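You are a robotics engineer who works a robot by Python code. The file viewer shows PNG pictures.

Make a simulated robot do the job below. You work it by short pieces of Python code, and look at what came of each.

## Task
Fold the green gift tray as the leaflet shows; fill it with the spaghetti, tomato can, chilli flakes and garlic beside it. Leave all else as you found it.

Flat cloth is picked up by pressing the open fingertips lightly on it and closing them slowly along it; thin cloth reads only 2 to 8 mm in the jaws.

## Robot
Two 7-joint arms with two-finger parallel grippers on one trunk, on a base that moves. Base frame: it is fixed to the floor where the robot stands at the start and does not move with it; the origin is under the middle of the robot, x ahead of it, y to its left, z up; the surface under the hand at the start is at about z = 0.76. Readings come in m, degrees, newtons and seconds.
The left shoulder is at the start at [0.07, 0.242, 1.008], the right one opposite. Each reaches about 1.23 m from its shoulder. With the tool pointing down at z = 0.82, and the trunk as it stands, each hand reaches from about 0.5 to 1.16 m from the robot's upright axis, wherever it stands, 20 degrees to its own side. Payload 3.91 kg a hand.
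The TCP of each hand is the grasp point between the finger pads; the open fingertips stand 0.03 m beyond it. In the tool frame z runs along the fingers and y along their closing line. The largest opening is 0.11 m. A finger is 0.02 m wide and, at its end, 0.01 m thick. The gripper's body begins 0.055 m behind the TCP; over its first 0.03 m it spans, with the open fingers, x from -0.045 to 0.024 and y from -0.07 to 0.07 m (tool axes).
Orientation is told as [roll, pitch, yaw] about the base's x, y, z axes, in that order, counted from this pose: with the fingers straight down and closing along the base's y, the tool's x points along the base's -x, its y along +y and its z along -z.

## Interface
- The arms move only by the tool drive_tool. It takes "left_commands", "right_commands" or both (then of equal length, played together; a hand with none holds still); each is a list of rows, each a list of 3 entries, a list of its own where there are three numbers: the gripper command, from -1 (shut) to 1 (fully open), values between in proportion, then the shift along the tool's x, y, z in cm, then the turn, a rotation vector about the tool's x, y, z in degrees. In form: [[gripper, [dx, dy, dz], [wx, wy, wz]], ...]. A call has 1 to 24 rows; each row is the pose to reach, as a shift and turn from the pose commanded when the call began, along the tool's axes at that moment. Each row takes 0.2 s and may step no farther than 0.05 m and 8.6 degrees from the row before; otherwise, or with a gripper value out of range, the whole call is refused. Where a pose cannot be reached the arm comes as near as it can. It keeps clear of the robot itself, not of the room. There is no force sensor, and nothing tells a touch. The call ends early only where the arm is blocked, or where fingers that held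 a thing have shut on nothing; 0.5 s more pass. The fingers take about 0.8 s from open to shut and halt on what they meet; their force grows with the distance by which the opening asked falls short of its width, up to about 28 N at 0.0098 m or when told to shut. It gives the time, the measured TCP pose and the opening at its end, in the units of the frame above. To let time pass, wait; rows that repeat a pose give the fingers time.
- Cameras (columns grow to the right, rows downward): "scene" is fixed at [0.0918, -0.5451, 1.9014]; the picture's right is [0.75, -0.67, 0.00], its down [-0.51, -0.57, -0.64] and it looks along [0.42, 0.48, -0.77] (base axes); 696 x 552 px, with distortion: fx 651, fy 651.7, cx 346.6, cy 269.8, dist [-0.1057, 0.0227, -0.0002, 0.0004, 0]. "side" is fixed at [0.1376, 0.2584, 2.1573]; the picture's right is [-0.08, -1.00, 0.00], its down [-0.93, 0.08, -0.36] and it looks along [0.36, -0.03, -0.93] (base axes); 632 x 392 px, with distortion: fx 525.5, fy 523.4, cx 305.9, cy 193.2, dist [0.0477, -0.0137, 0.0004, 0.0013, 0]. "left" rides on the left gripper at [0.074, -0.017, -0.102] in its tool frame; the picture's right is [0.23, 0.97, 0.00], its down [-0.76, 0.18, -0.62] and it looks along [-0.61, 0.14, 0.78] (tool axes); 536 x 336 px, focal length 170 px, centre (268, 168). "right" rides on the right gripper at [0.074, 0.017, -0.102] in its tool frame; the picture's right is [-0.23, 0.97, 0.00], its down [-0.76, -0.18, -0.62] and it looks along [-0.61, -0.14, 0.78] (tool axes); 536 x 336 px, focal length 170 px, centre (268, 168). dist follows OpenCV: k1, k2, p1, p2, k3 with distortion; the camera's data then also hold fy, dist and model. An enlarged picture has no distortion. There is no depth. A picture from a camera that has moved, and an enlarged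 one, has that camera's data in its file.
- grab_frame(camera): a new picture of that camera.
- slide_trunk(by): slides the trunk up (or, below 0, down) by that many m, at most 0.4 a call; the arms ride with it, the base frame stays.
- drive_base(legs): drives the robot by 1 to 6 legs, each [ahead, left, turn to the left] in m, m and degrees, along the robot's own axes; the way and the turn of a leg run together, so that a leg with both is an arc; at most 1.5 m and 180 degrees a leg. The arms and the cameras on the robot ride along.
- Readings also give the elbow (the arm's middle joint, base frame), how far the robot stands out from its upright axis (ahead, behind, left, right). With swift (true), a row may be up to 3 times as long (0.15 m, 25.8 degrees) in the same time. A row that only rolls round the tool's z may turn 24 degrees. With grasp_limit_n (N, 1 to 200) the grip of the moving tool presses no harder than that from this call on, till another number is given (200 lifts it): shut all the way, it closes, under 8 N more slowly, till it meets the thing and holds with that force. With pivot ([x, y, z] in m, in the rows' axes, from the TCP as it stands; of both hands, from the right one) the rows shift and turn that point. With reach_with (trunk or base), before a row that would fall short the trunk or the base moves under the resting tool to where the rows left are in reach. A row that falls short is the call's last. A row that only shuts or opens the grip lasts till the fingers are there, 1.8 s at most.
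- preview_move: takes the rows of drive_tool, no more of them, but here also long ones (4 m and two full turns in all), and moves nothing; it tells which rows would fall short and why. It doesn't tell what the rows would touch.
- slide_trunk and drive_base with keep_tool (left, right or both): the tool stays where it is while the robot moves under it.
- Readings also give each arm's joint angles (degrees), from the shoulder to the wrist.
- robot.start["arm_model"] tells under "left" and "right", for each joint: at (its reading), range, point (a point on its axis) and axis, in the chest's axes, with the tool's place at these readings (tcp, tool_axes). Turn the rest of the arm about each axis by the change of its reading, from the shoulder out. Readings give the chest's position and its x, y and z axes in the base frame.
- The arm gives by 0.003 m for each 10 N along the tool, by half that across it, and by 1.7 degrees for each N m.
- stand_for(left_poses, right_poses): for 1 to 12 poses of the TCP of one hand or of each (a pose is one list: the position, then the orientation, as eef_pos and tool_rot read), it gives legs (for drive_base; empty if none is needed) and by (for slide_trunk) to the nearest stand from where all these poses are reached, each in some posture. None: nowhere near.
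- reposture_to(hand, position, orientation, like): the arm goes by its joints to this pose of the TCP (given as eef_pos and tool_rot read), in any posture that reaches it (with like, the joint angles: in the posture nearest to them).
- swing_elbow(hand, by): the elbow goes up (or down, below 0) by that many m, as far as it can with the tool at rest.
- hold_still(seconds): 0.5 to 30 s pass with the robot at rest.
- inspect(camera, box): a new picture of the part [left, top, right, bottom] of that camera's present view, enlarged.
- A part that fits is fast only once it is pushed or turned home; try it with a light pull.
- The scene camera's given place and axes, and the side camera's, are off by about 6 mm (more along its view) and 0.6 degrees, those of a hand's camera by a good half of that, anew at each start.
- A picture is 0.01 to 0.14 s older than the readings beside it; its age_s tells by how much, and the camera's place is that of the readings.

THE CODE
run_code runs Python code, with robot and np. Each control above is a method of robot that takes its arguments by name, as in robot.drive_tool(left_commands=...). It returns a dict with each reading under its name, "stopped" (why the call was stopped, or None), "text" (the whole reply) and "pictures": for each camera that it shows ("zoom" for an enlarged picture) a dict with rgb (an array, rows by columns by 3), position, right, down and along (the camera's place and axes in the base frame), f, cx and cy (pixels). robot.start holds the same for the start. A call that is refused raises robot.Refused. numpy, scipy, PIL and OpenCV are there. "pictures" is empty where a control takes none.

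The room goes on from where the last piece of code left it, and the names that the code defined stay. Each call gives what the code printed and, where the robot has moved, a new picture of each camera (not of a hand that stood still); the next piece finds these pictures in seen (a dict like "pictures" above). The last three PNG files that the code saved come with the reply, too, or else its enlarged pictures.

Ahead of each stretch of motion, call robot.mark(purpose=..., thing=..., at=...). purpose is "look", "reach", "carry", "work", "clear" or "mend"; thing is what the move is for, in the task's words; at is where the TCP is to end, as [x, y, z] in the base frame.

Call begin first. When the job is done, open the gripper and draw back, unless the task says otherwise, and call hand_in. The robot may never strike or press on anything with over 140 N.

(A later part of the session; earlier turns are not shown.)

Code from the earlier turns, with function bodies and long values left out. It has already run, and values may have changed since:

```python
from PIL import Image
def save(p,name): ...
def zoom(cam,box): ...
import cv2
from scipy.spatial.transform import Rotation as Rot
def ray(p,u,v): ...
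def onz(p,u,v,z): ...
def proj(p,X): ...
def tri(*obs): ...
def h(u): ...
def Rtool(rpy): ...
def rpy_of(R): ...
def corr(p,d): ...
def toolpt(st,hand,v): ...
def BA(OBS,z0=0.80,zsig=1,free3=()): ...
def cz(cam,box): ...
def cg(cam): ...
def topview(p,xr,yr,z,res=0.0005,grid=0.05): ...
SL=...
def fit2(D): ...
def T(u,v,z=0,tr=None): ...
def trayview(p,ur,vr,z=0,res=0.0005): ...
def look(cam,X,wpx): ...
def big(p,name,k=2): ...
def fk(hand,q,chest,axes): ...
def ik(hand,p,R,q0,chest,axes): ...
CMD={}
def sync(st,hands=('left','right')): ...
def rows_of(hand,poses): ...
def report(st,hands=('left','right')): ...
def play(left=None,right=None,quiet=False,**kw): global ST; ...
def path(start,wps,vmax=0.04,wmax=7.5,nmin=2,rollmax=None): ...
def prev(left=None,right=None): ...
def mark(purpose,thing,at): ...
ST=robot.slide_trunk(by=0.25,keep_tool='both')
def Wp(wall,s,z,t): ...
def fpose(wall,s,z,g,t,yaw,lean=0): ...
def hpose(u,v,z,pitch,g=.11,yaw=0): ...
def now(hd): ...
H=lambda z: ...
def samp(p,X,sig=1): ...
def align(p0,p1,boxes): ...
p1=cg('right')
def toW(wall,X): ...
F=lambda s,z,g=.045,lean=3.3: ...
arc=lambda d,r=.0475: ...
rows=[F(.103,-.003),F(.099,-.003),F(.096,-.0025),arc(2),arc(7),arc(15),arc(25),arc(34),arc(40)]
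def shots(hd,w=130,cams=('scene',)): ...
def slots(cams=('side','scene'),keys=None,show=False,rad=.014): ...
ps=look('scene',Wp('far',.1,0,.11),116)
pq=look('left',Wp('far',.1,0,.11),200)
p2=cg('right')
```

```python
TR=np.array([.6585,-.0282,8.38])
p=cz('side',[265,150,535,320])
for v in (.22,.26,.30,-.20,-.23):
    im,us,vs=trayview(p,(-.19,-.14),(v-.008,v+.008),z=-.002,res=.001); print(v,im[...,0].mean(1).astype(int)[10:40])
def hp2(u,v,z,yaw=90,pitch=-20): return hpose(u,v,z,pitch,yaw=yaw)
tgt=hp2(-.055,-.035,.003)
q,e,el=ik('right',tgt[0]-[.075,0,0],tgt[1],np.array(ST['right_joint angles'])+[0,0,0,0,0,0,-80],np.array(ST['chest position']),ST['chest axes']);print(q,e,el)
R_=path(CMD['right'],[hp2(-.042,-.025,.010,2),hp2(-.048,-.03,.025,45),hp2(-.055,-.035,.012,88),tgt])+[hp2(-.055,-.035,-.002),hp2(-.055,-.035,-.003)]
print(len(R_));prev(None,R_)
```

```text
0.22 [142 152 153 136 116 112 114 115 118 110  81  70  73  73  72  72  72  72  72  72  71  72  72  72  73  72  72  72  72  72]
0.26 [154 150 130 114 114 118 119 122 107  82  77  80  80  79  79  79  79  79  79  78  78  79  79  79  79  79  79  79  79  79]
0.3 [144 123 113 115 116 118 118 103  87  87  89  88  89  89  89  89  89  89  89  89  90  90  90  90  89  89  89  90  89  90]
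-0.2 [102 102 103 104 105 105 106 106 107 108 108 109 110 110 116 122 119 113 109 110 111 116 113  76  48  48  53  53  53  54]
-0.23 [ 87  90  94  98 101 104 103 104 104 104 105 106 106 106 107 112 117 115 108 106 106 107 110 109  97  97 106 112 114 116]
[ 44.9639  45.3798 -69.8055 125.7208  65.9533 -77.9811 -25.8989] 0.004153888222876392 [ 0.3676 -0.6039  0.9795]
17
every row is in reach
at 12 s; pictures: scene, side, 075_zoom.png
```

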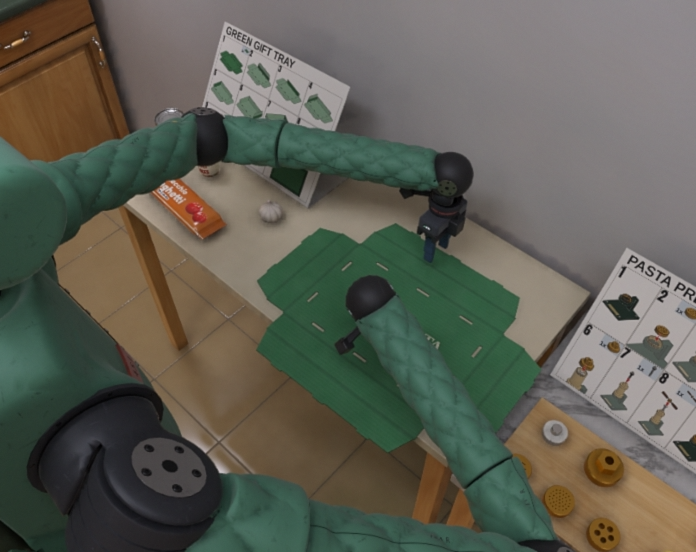

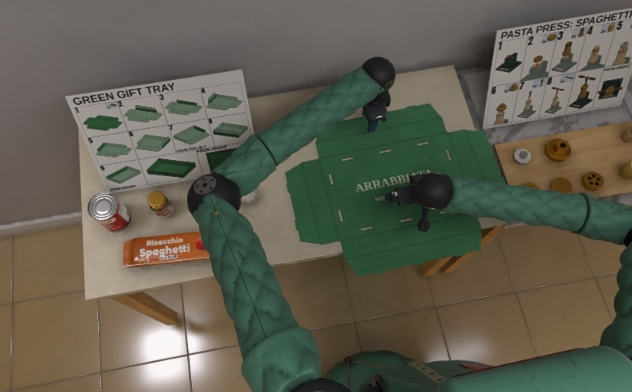

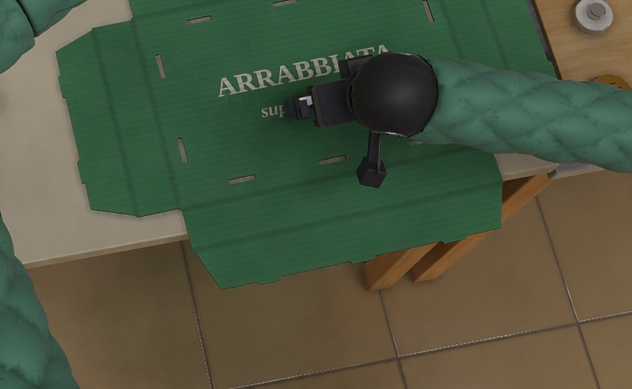

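```python
EDGE0=T(-.160,-.035,-.002); ED=np.array([-np.sin(np.radians(6.8)),np.cos(np.radians(6.8)),0])
end=hp2(-.128,-.035,-.003)
mark('mend','green gift tray',end[0])
play(None,R_)
F=lambda s,z,g=.03,lean=20: fpose('far',s,z,g,.045,-90,lean)
L=path(CMD['left'],[F(.115-.073,.015)],nmin=8)
play(L,path(CMD['right'],[end],nmin=8))
TRold=TR.copy(); TR[:2]=T(-.071,0)[:2]
o=slots()
big(cg('right'),'a')
```

```text
right pos [ 0.6095 -0.0709  0.8334] err mm [0.1 1.3 5.8] rot [-0.1, -20.4, 98.3] rerr [ 0.4 -0.  -0.1] gap 0.11 elb [ 0.43 -0.6   1.07] q [ 62.  45. -85. 118.  74. -68. -28.]
t 15.9 stopped None
left pos [0.8126 0.0401 0.8499] err mm [-0.8  0.   2.4] rot [-20.1, 0.1, -81.7] rerr [ 0.1  0.1 -0.1] gap 0.0294 elb [0.54 0.43 1.06] q [ 65.  24. -75.  79.  84. -99. -28.]
right pos [ 0.538  -0.0829  0.8339] err mm [ 0.8 -0.1  6.3] rot [0.1, -20.2, 98.2] rerr [ 0.2  0.1 -0.1] gap 0.1094 elb [ 0.4  -0.62  1.07] q [ 60.  49. -86. 127.  69. -68. -22.]
t 18.1 stopped None
side ['sF1', 'sF2', 'sF3', 'sN1', 'sN2', 'sL1', 'sL2'] (array([ 0.5976, -0.0367,  8.4232]), np.float64(0.00039416138843873655))
scene ['sF1', 'sF3', 'sN1', 'sN3', 'sL1', 'sL2'] (array([ 0.5969, -0.0365,  8.3976]), np.float64(0.00027929266049575574))
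at 18 s; pictures: scene, right, left, side, a.png
```

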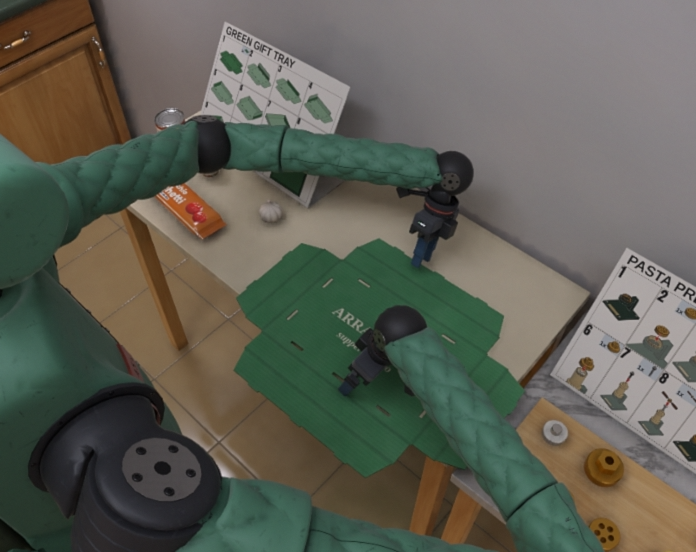

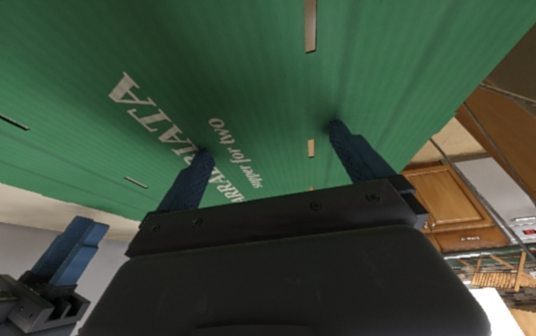

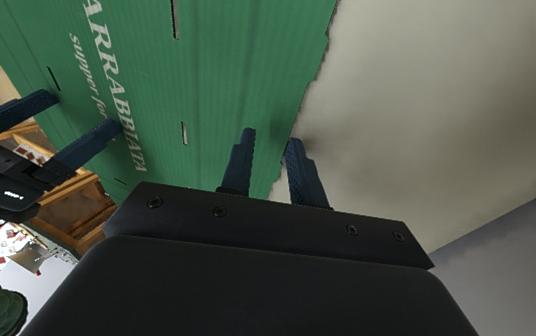

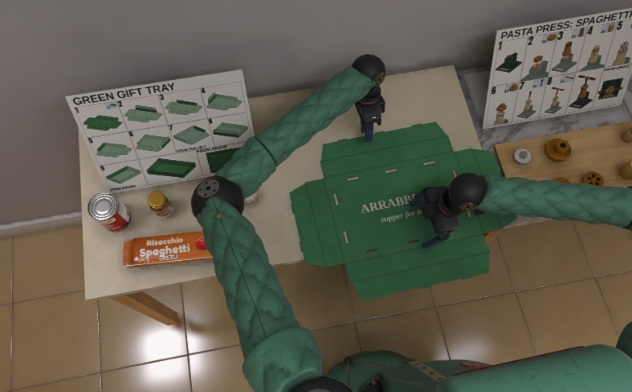

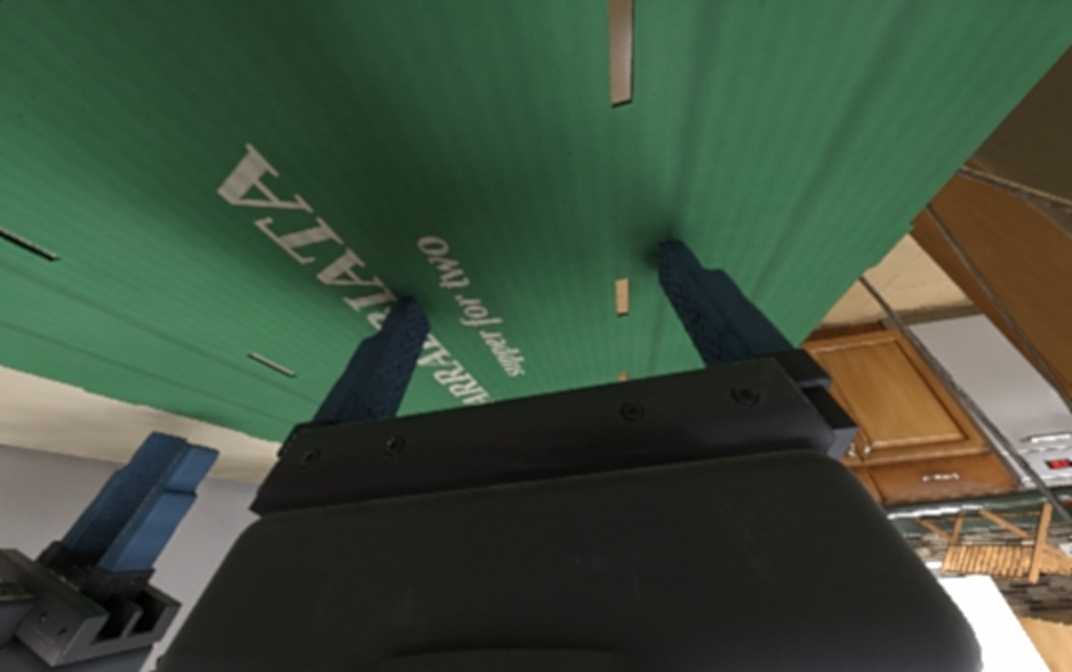

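```python
TR=np.array([.5973,-.0366,8.41])
H0=(CMD['right'][0]-[0,0,.0015],CMD['right'][1],.11)
def rock(d,dz=0):
    Q=Rot.from_rotvec(-ED*np.radians(d)).as_matrix()
    return (EDGE0+Q@(H0[0]-EDGE0)+[0,0,dz],Q@H0[1],.11)
F=lambda s,z,g=.045,lean=25: fpose('far',s,z,g,.045,-90,lean)
L=[F(.108,.013,lean=22),F(.110,.007),F(.110,.004),F(.109,.0035),F(.108,.0035)]
R_=[rock(0),rock(.3),rock(1.5),rock(2.8),rock(3.5)]
mark('work','green gift tray',L[-1][0])
play(L,R_)
big(look('right',CMD['left'][0]-[0,0,.03],200),'a');big(look('scene',CMD['left'][0]-[0,0,.03],200),'b');big(cg('left'),'c')
```

```text
left pos [0.8118 0.0389 0.8421] err mm [-1.8 -2.   2.7] rot [-25.0, 0.0, -81.6] rerr [ 0.  0. -0.] gap 0.0451 elb [0.54 0.42 1.05] q [  65.   22.  -75.   76.   88. -101.  -29.]
right pos [ 0.5359 -0.0835  0.8358] err mm [ 0.6 -0.5  7.8] rot [-3.1, -20.3, 99.3] rerr [ 0.3  0.6 -0.1] gap 0.1093 elb [ 0.4  -0.63  1.07] q [ 59.  50. -86. 128.  66. -67. -21.]
t 19.6 stopped None
at 20 s; pictures: scene, right, left, side, a.png, b.png, c.png
```

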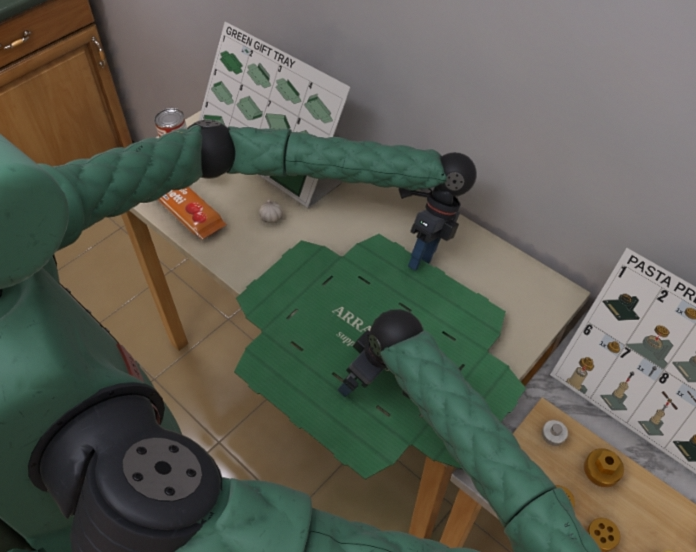

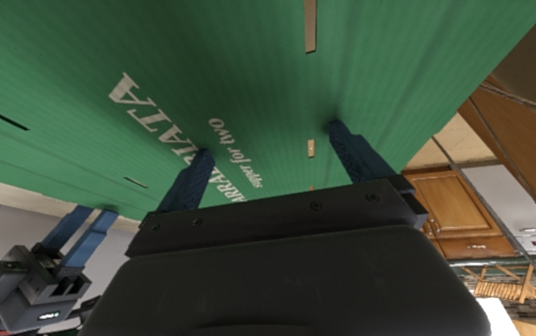

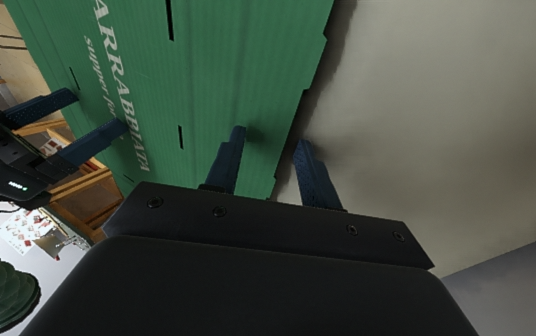

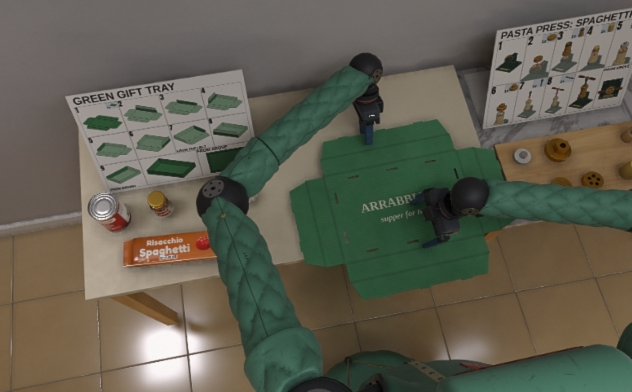

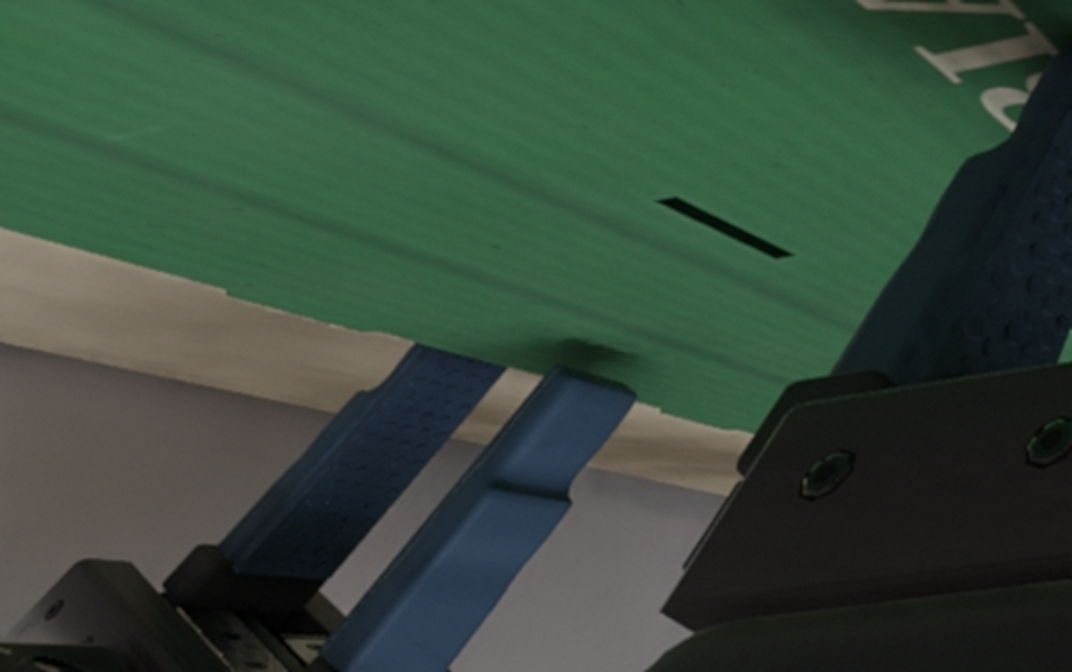

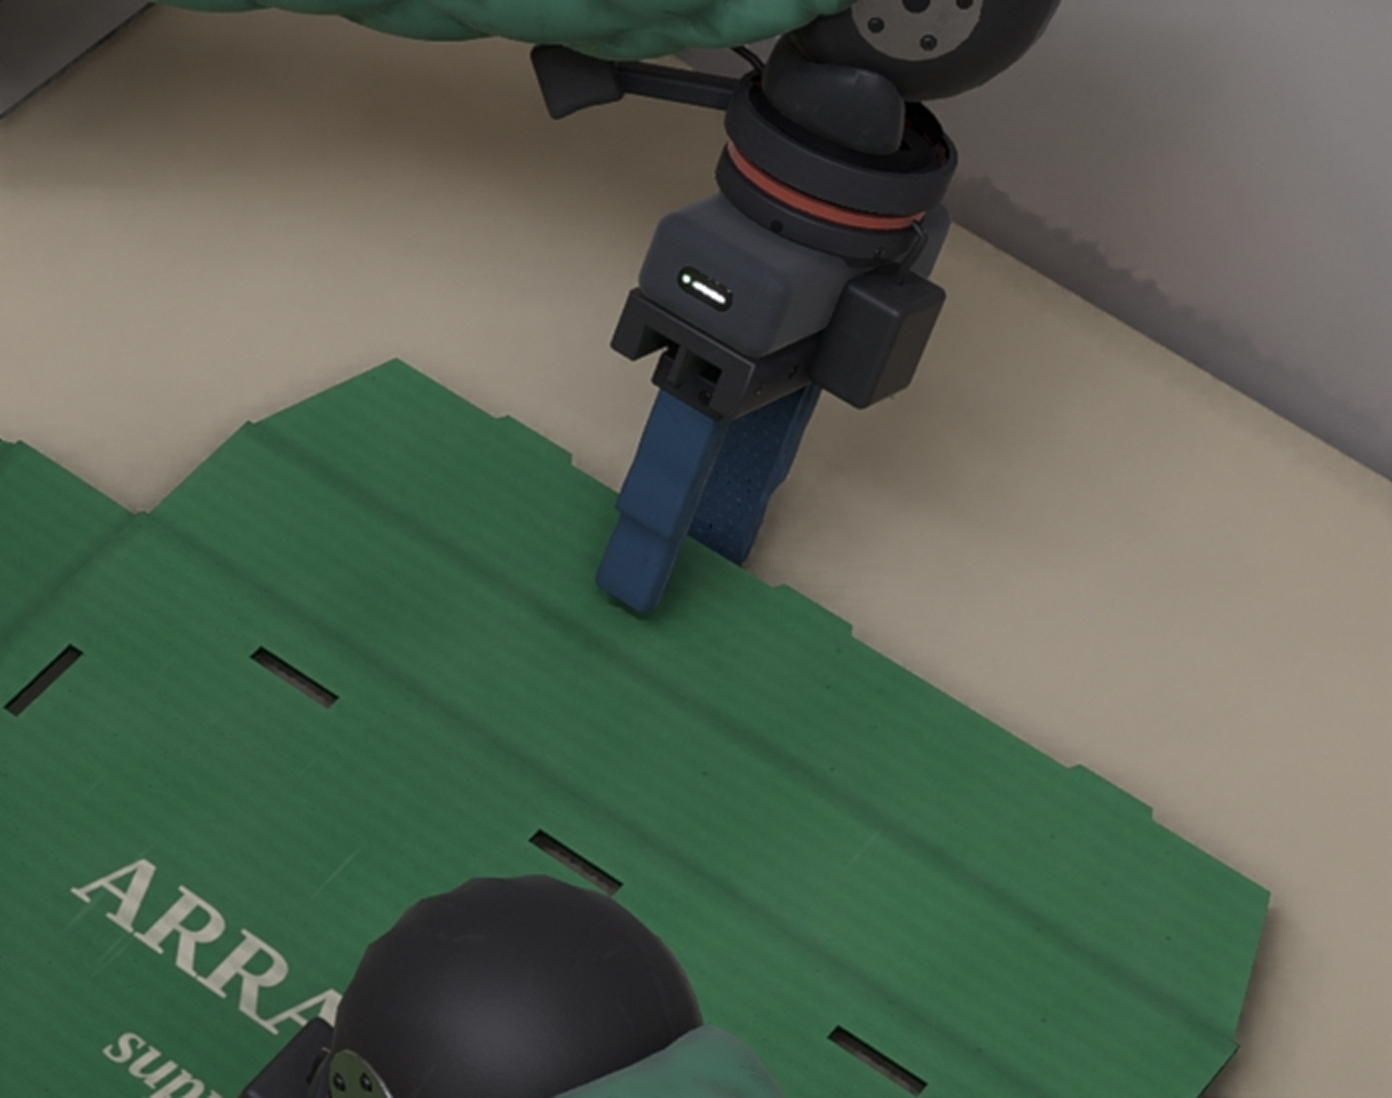

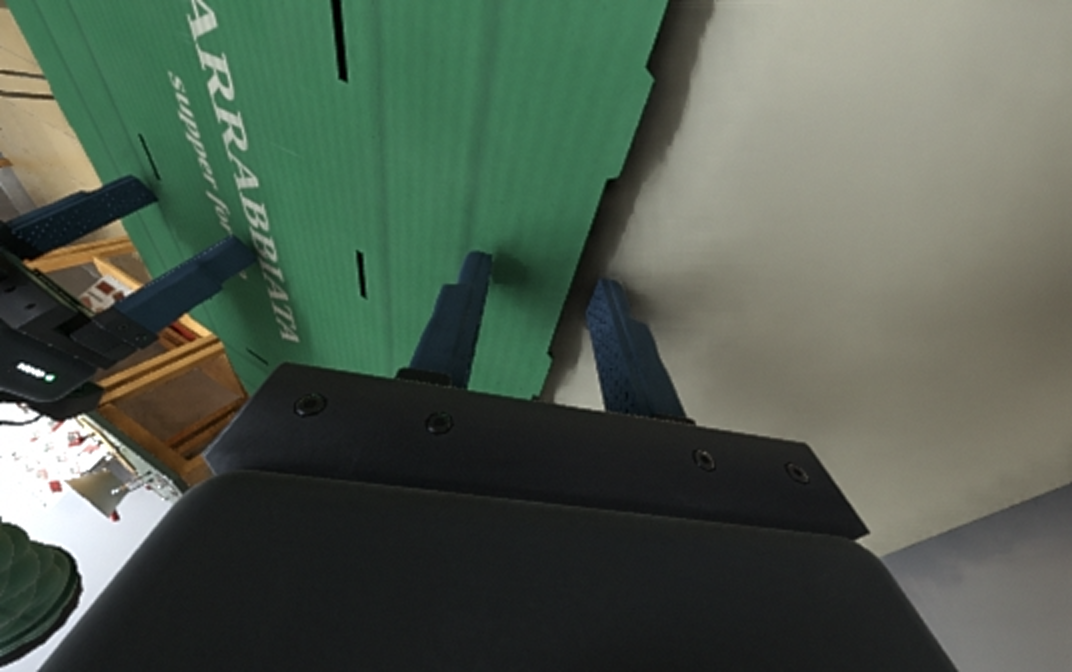

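```python
def sz(wall,p,u,v,t):
    o,d=ray(p,h(u),h(v)); a=toW(wall,o); b=toW(wall,o+d)-a
    return np.round((a+b*(t-a[2])/b[2])[:2],4)
ps=look('scene',CMD['left'][0]-[0,0,.03],200)
print(sz('far',ps,1269,892,-.167),sz('far',ps,397,358,.167),sz('far',ps,1238,1046,-.1875),sz('far',ps,249,421,.1875),sz('far',ps,142,513,.19))
pq=cg('left');print(toW('far',tri((ps,h(571),h(456)),(pq,h(619),h(177)))[0]),toW('far',tri((ps,h(785),h(585)),(pq,h(553),h(357)))[0]))
```

```text
[0.0988 0.0187] [0.1016 0.0151] [0.0514 0.0106] [0.0503 0.013 ] [-0.0002  0.01  ]
[0.1021 0.0183 0.0959] [0.1024 0.0171 0.0128]
at 20 s; pictures: 092_zoom.png
```

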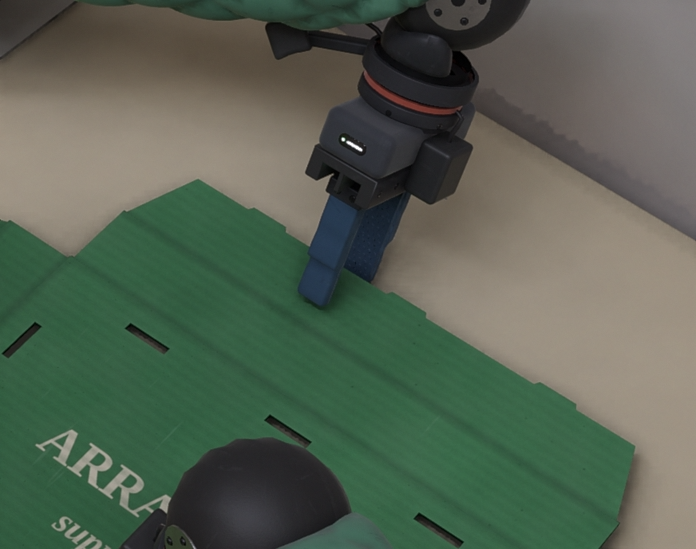

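```python
def dirv(d): return np.array([np.cos(np.radians(d)),np.sin(np.radians(d))])
def edge_for(A,B,lean,hh=.0105,zA=0,pre=0):
    ph=A+B; Bp=np.array([0,zA-.0005])+.05*dirv(A); no=dirv(ph-90)*.00125
    if ph<90-lean: return Bp+(.051-pre)*dirv(ph)+no-hh*dirv(90-lean)
    return Bp+(.051-hh)*dirv(ph)+no
DZ={'left':-.0015,'right':-.0015}
def FF(A,B,lean,g=.045,**k):
    s,z=edge_for(A,B,lean,**k); return F(s,z+DZ['left'],g,lean)
L=[F(.101,.0035),F(.0945,.0035),FF(5,12,25,zA=.009,pre=.002),FF(8,24,25,zA=.006,pre=.001),FF(11,36,25,zA=.003),FF(13,48,25),FF(14,60,22),FF(15,72,18),FF(18,82,14),FF(22,86,12)]
R_=[rock(3.5),rock(3.5),rock(3.1),rock(2.1),rock(1),rock(-.3),rock(-1)]
print([np.round(toW('far',x[0]+x[1]@[0,.0225,.03])[:2],4) for x in L])
mark('work','green gift tray',L[-1][0])
play(L,R_)
def model(wall,A,B,zA=0):
    hl=.1875 if wall in('far','near') else .1225
    Bp=np.array([0,zA])+.05*dirv(A);E=Bp+.051*dirv(A+B)
    return np.array([Wp(wall,0,zA,hl),Wp(wall,*Bp,hl),Wp(wall,*E,hl-.0205),Wp(wall,*E,-hl+.0205),Wp(wall,*Bp,-hl),Wp(wall,0,zA,-hl)])
def over(p,P,name,k=2):
    im=cv2.resize(p['rgb'],None,fx=k,fy=k,interpolation=cv2.INTER_CUBIC)
    for X in P:
        if (X-p['position'])@p['along']>.02:
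            u=(proj(p,X)[0]+.5)*k-.5; cv2.circle(im,tuple(np.round(u).astype(int)),3,(255,0,0),-1)
    Image.fromarray(im).save(name+'.png')
ps=look('scene',Wp('far',.03,.03,0),230);over(ps,model('far',22,86),'a');pd=look('side',Wp('far',.03,.03,0),180);over(pd,model('far',22,86),'b')
o=slots()
```

```text
[array([0.101 , 0.0035]), array([0.0945, 0.0035]), array([0.0926, 0.015 ]), array([0.0881, 0.0269]), array([0.0803, 0.0375]), array([0.0701, 0.0437]), array([0.0609, 0.0487]), array([0.0517, 0.0513]), array([0.0418, 0.0536]), array([0.035 , 0.0556])]
left pos [0.732  0.0282 0.8918] err mm [-1.4 -0.8  2.9] rot [-11.7, 0.1, -81.4] rerr [ 0.1 -0.3  0.2] gap 0.0458 elb [0.52 0.47 1.06] q [ 65.  29. -76.  97.  80. -98. -15.]
right pos [ 0.5349 -0.0835  0.8343] err mm [-2.8 -0.8  8.7] rot [0.1, -20.3, 98.4] rerr [ 0.4 -0.9  0.1] gap 0.1092 elb [ 0.4  -0.63  1.07] q [ 59.  49. -86. 127.  70. -68. -22.]
t 22.0 stopped None
side ['sF1', 'sF2', 'sF3', 'sN1', 'sN2', 'sL1', 'sL2'] (array([ 0.5931, -0.0374,  8.8502]), np.float64(0.0003942136901847054))
scene ['sF1', 'sF3', 'sN1', 'sN3', 'sL1', 'sL2'] (array([ 0.5924, -0.0373,  8.8242]), np.float64(0.0003860642922852986))
at 22 s; pictures: scene, right, left, side, a.png, b.png
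```

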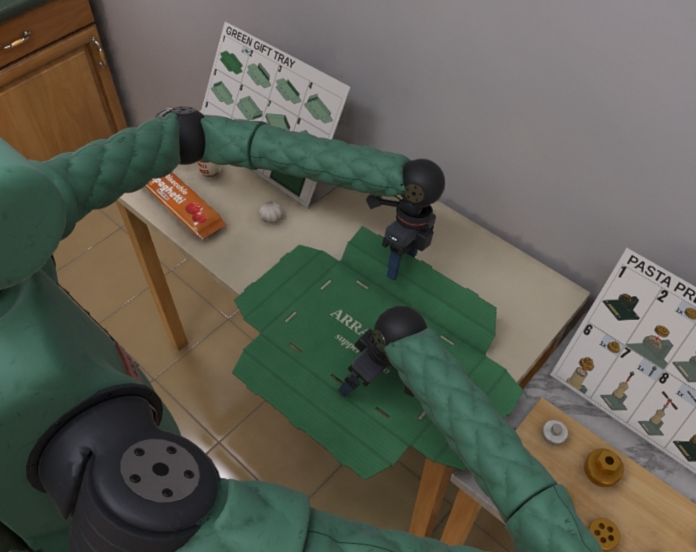

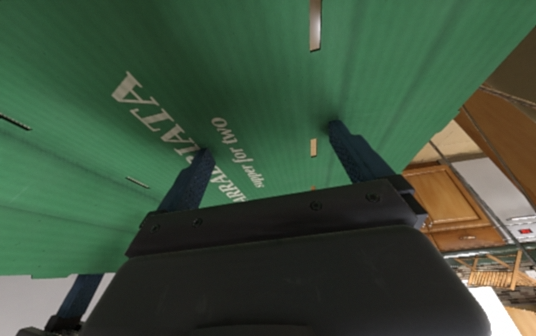

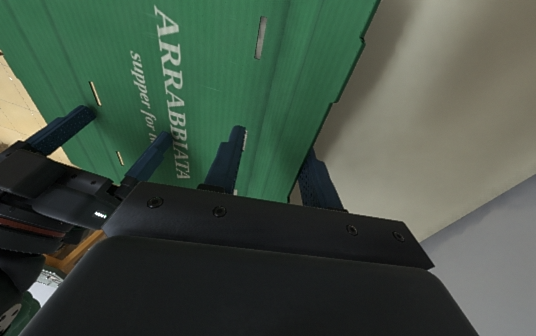

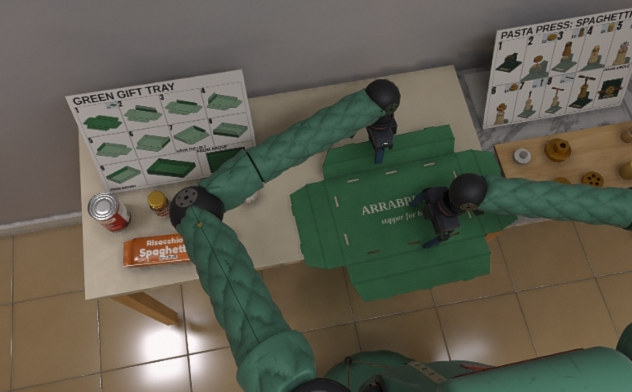

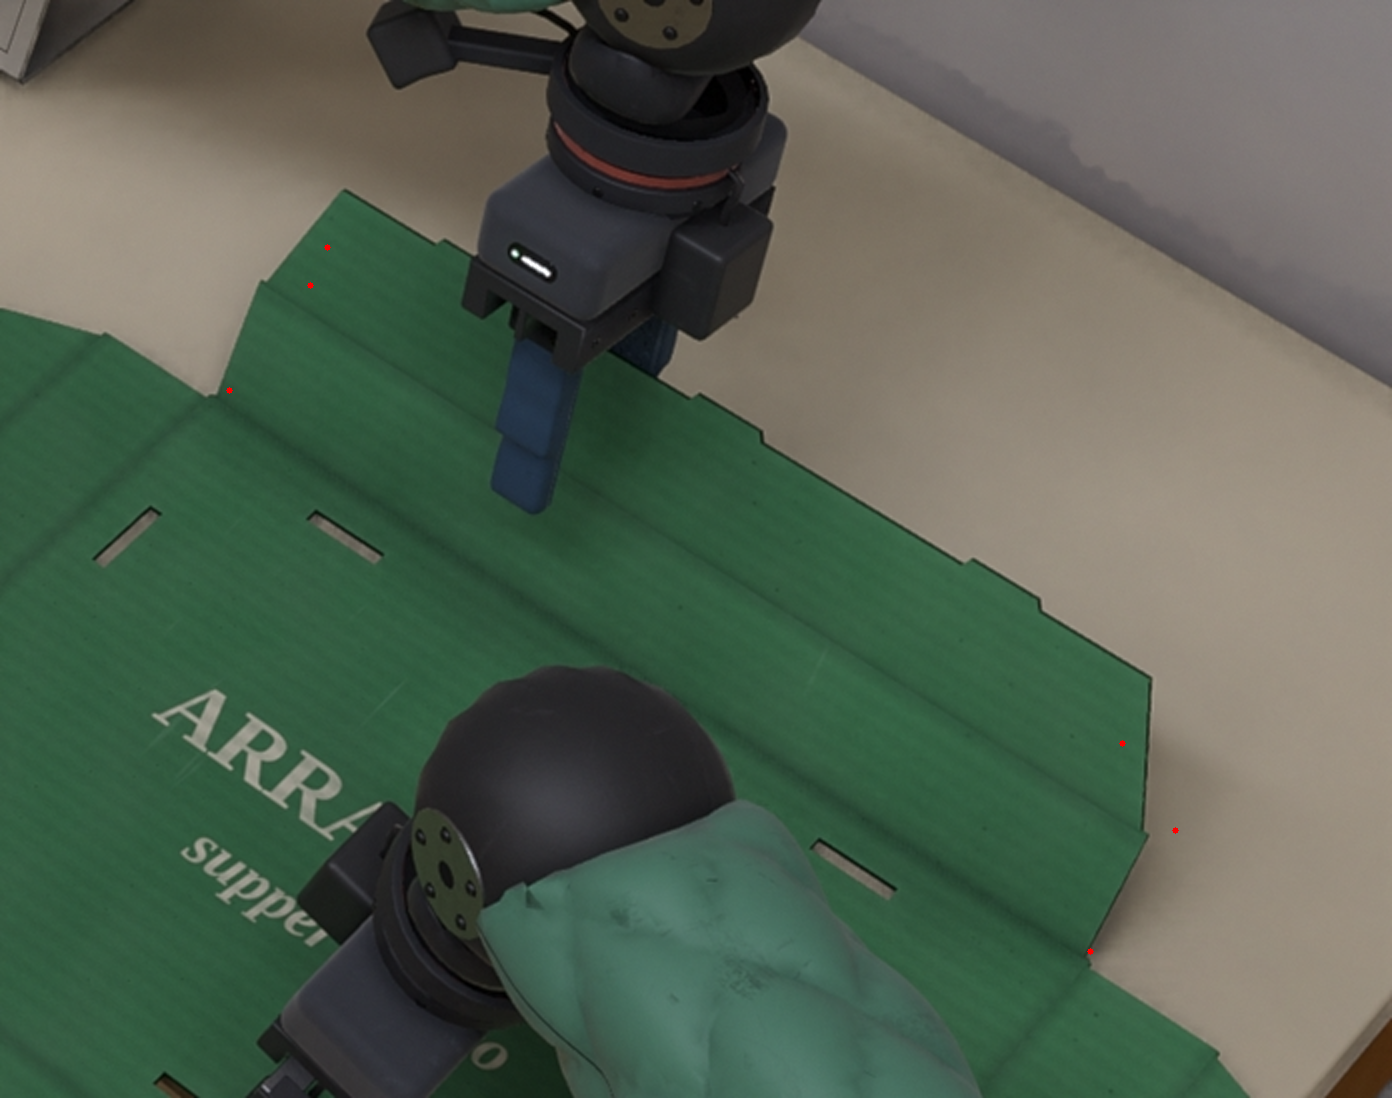

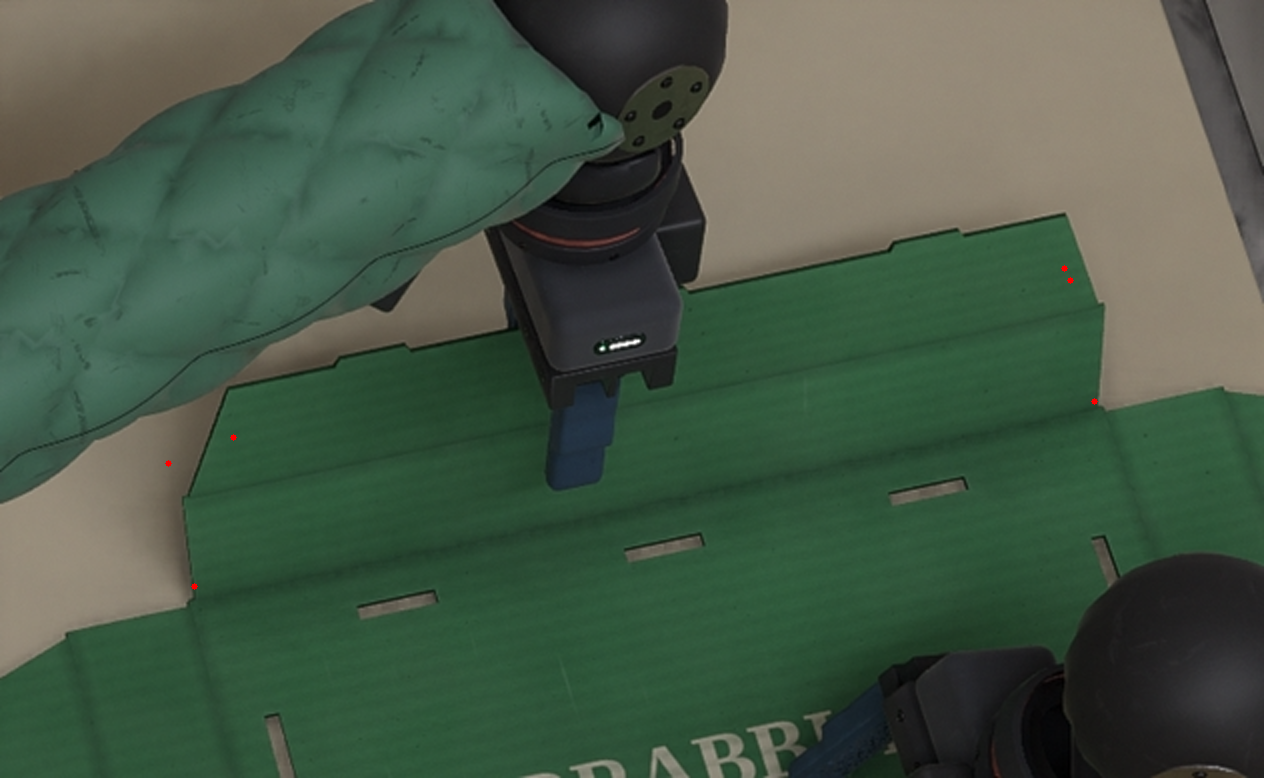

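```python
def settr(o):
    global TR
    TR=np.mean([v[0] for v in o.values()],0); print('TR',TR)
settr(o)
def tw(wall,*obs): 
    X,e=tri(*[(p,h(u),h(v)) for p,u,v in obs]); return toW(wall,X)
def angs(Bs,Es):
    B=np.mean(Bs,0)[:2];E=np.mean(Es,0)[:2];A=np.degrees(np.arctan2(B[1],B[0]));d=E-B
    print('B',Bs,'E',Es,'thA',round(A,1),'thB',round(np.degrees(np.arctan2(d[1],d[0]))%360-A,1),'len',np.linalg.norm(B),np.linalg.norm(d))
angs([tw('far',(ps,262,282),(pd,184,497)),tw('far',(ps,1146,834),(pd,1104,304))],[tw('far',(ps,344,191),(pd,229,389)),tw('far',(ps,1150,680),(pd,1066,216))])
def pad(hd,wall,st=None):
    st=st or ST; R=Rtool(st[hd+'_tool_rot']);p=(np.array(st[hd+'_eef_pos'])+now(hd)[0])/2;g=st[hd+'_finger_gap']
    print('pad edges',[toW(wall,p+R@[0,sg*g/2,.03]) for sg in (1,-1)])
pad('left','far')
big(look('left',CMD['left'][0],200),'a')
```

```text
TR [ 0.5927 -0.0373  8.8372]
B [array([0.026 , 0.0427, 0.1871]), array([ 0.0251,  0.0441, -0.1878])] E [array([0.0463, 0.0887, 0.166 ]), array([ 0.0459,  0.0883, -0.1672])] thA 59.5 thB 6.0 len 0.050321069997027484 0.04960996901527864
pad edges [array([0.0391, 0.0583, 0.0427]), array([-0.0058,  0.0676,  0.0428])]
at 22 s; pictures: a.png
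```

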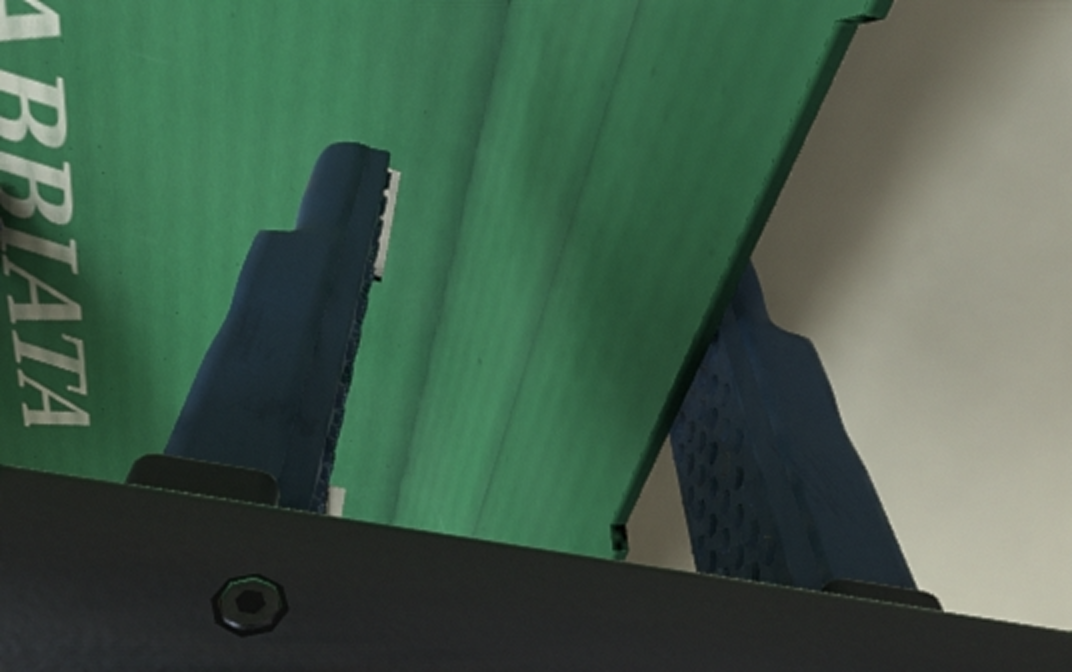

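```python
def cpose(hd,wall,s,z,g,t,yaw,lean,skew=0):
    """pose with the point midway between the fingertips at (s,z); skew tips the hand along the crease"""
    n=Wp(wall,1,0,0)-Wp(wall,0,0,0)
    R=Rot.from_rotvec(np.cross([0,0,1],n)*np.radians(lean)).as_matrix()@Rtool([0,skew,TR[2]+yaw])
    return (Wp(wall,s,z+DZ[hd],t)-R@[0,0,.03],R,g)
def gpose(hd,wall,A,B,d,g,t,yaw,skew=0):
    P=np.array([0,0.])+.05*dirv(A)+d*dirv(A+B)+.0006*dirv(A+B-90)
    return cpose(hd,wall,P[0],P[1],g,t,yaw,90-A-B,skew)
G=lambda A,B,g=0,d=.019,t=.058,skew=-12: gpose('left','far',A,B,d,g,t,-90,skew)
L1=path(CMD['left'],[G(61,5)],nmin=3); L1=[(p,R,g) for (p,R,_),g in zip(L1,np.linspace(.045,0,len(L1)+1)[1:])]+[G(61,5)]
w=np.cumsum([.4,.8]+[1]*9+[.7,.35]);w/=w[-1]
L2=[G(61-19*x,5+101*x) for x in w]
prev(L1+L2)
print(ik('left',L2[-1][0],L2[-1][1],np.array(ST['left_joint angles']),np.array(ST['chest position']),ST['chest axes']))
mark('work','green gift tray',L2[-1][0])
play(L1)
big(look('left',CMD['left'][0],200),'a')
```

```text
every row is in reach
(array([ 54.7299,  38.1049, -87.2619, 119.6504,  -2.0774, -76.9331,   2.8762]), np.float64(0.010498822423136083), array([0.4391, 0.5474, 1.002 ]))
left pos [0.7472 0.0502 0.8854] err mm [-3.1 -2.   0. ] rot [-24.5, -10.3, -76.0] rerr [0.6 0.2 0.2] gap 0.0021 elb [0.5  0.49 1.03] q [ 60.  31. -69.  92.  91. -94. -21.]
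t 23.3 stopped None
at 23 s; pictures: scene, left, side, a.png
```

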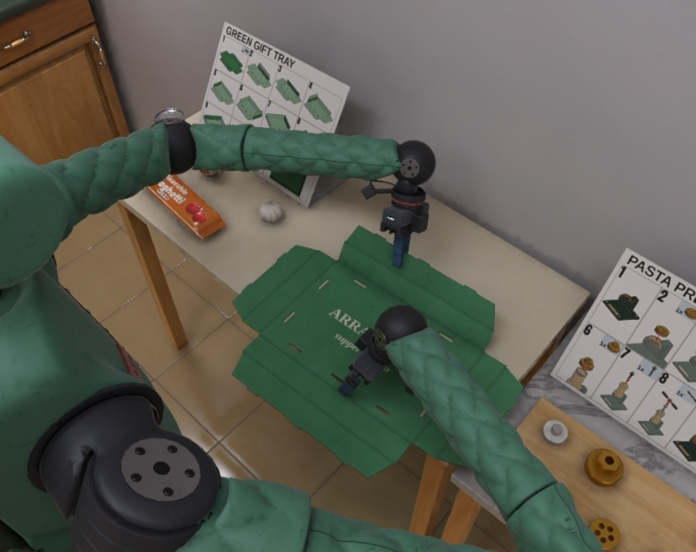

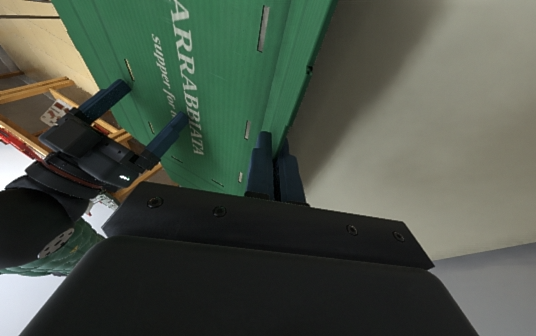

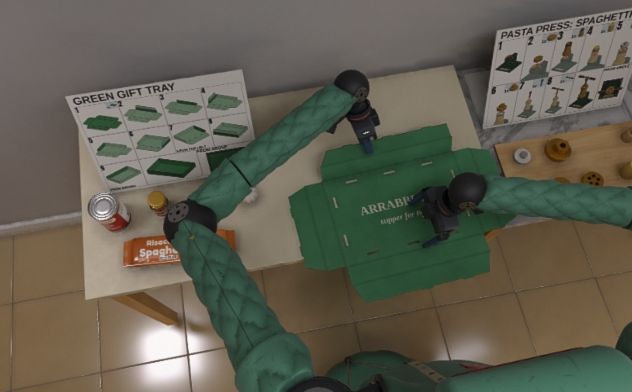

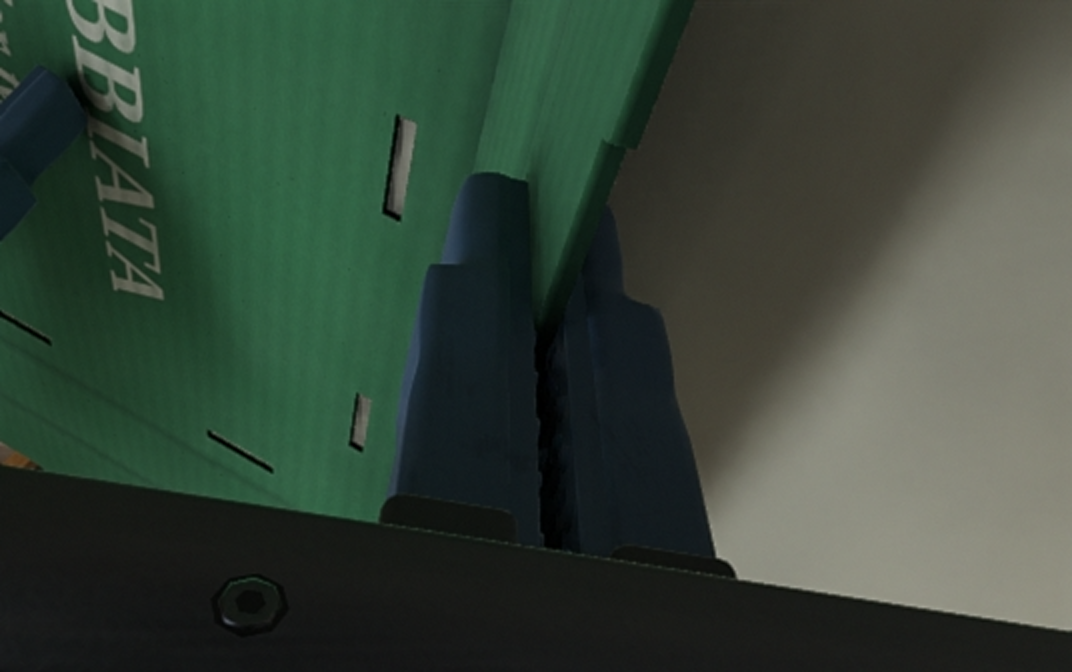

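```python
mark('work','green gift tray',L2[-1][0])
play(L2)
o=slots();settr(o)
ps=look('scene',Wp('far',.0,.05,0),260);over(ps,model('far',42,106),'a');pd=look('side',Wp('far',-.03,.03,0),220);over(pd,model('far',42,106),'b')
big(cg('right'),'c')
```

```text
left pos [0.7027 0.0431 0.8622] err mm [-0.2 -1.7  4.9] rot [58.7, -6.5, -91.0] rerr [-0.2 -0.1  0.4] gap 0.002 elb [0.43 0.55 1.  ] q [ 54.  38. -85. 121.  -2. -78.   2.]
t 26.2 stopped None
side ['sF3', 'sN1', 'sN2', 'sL2'] (array([ 0.5957, -0.0329, 10.2829]), np.float64(0.0003427190969034627))
scene ['sF3', 'sN1', 'sN3', 'sL2'] (array([ 0.595 , -0.0328, 10.2543]), np.float64(0.0002185014483794545))
TR [ 0.5954 -0.0328 10.2686]
at 26 s; pictures: scene, left, side, a.png, b.png, c.png
```

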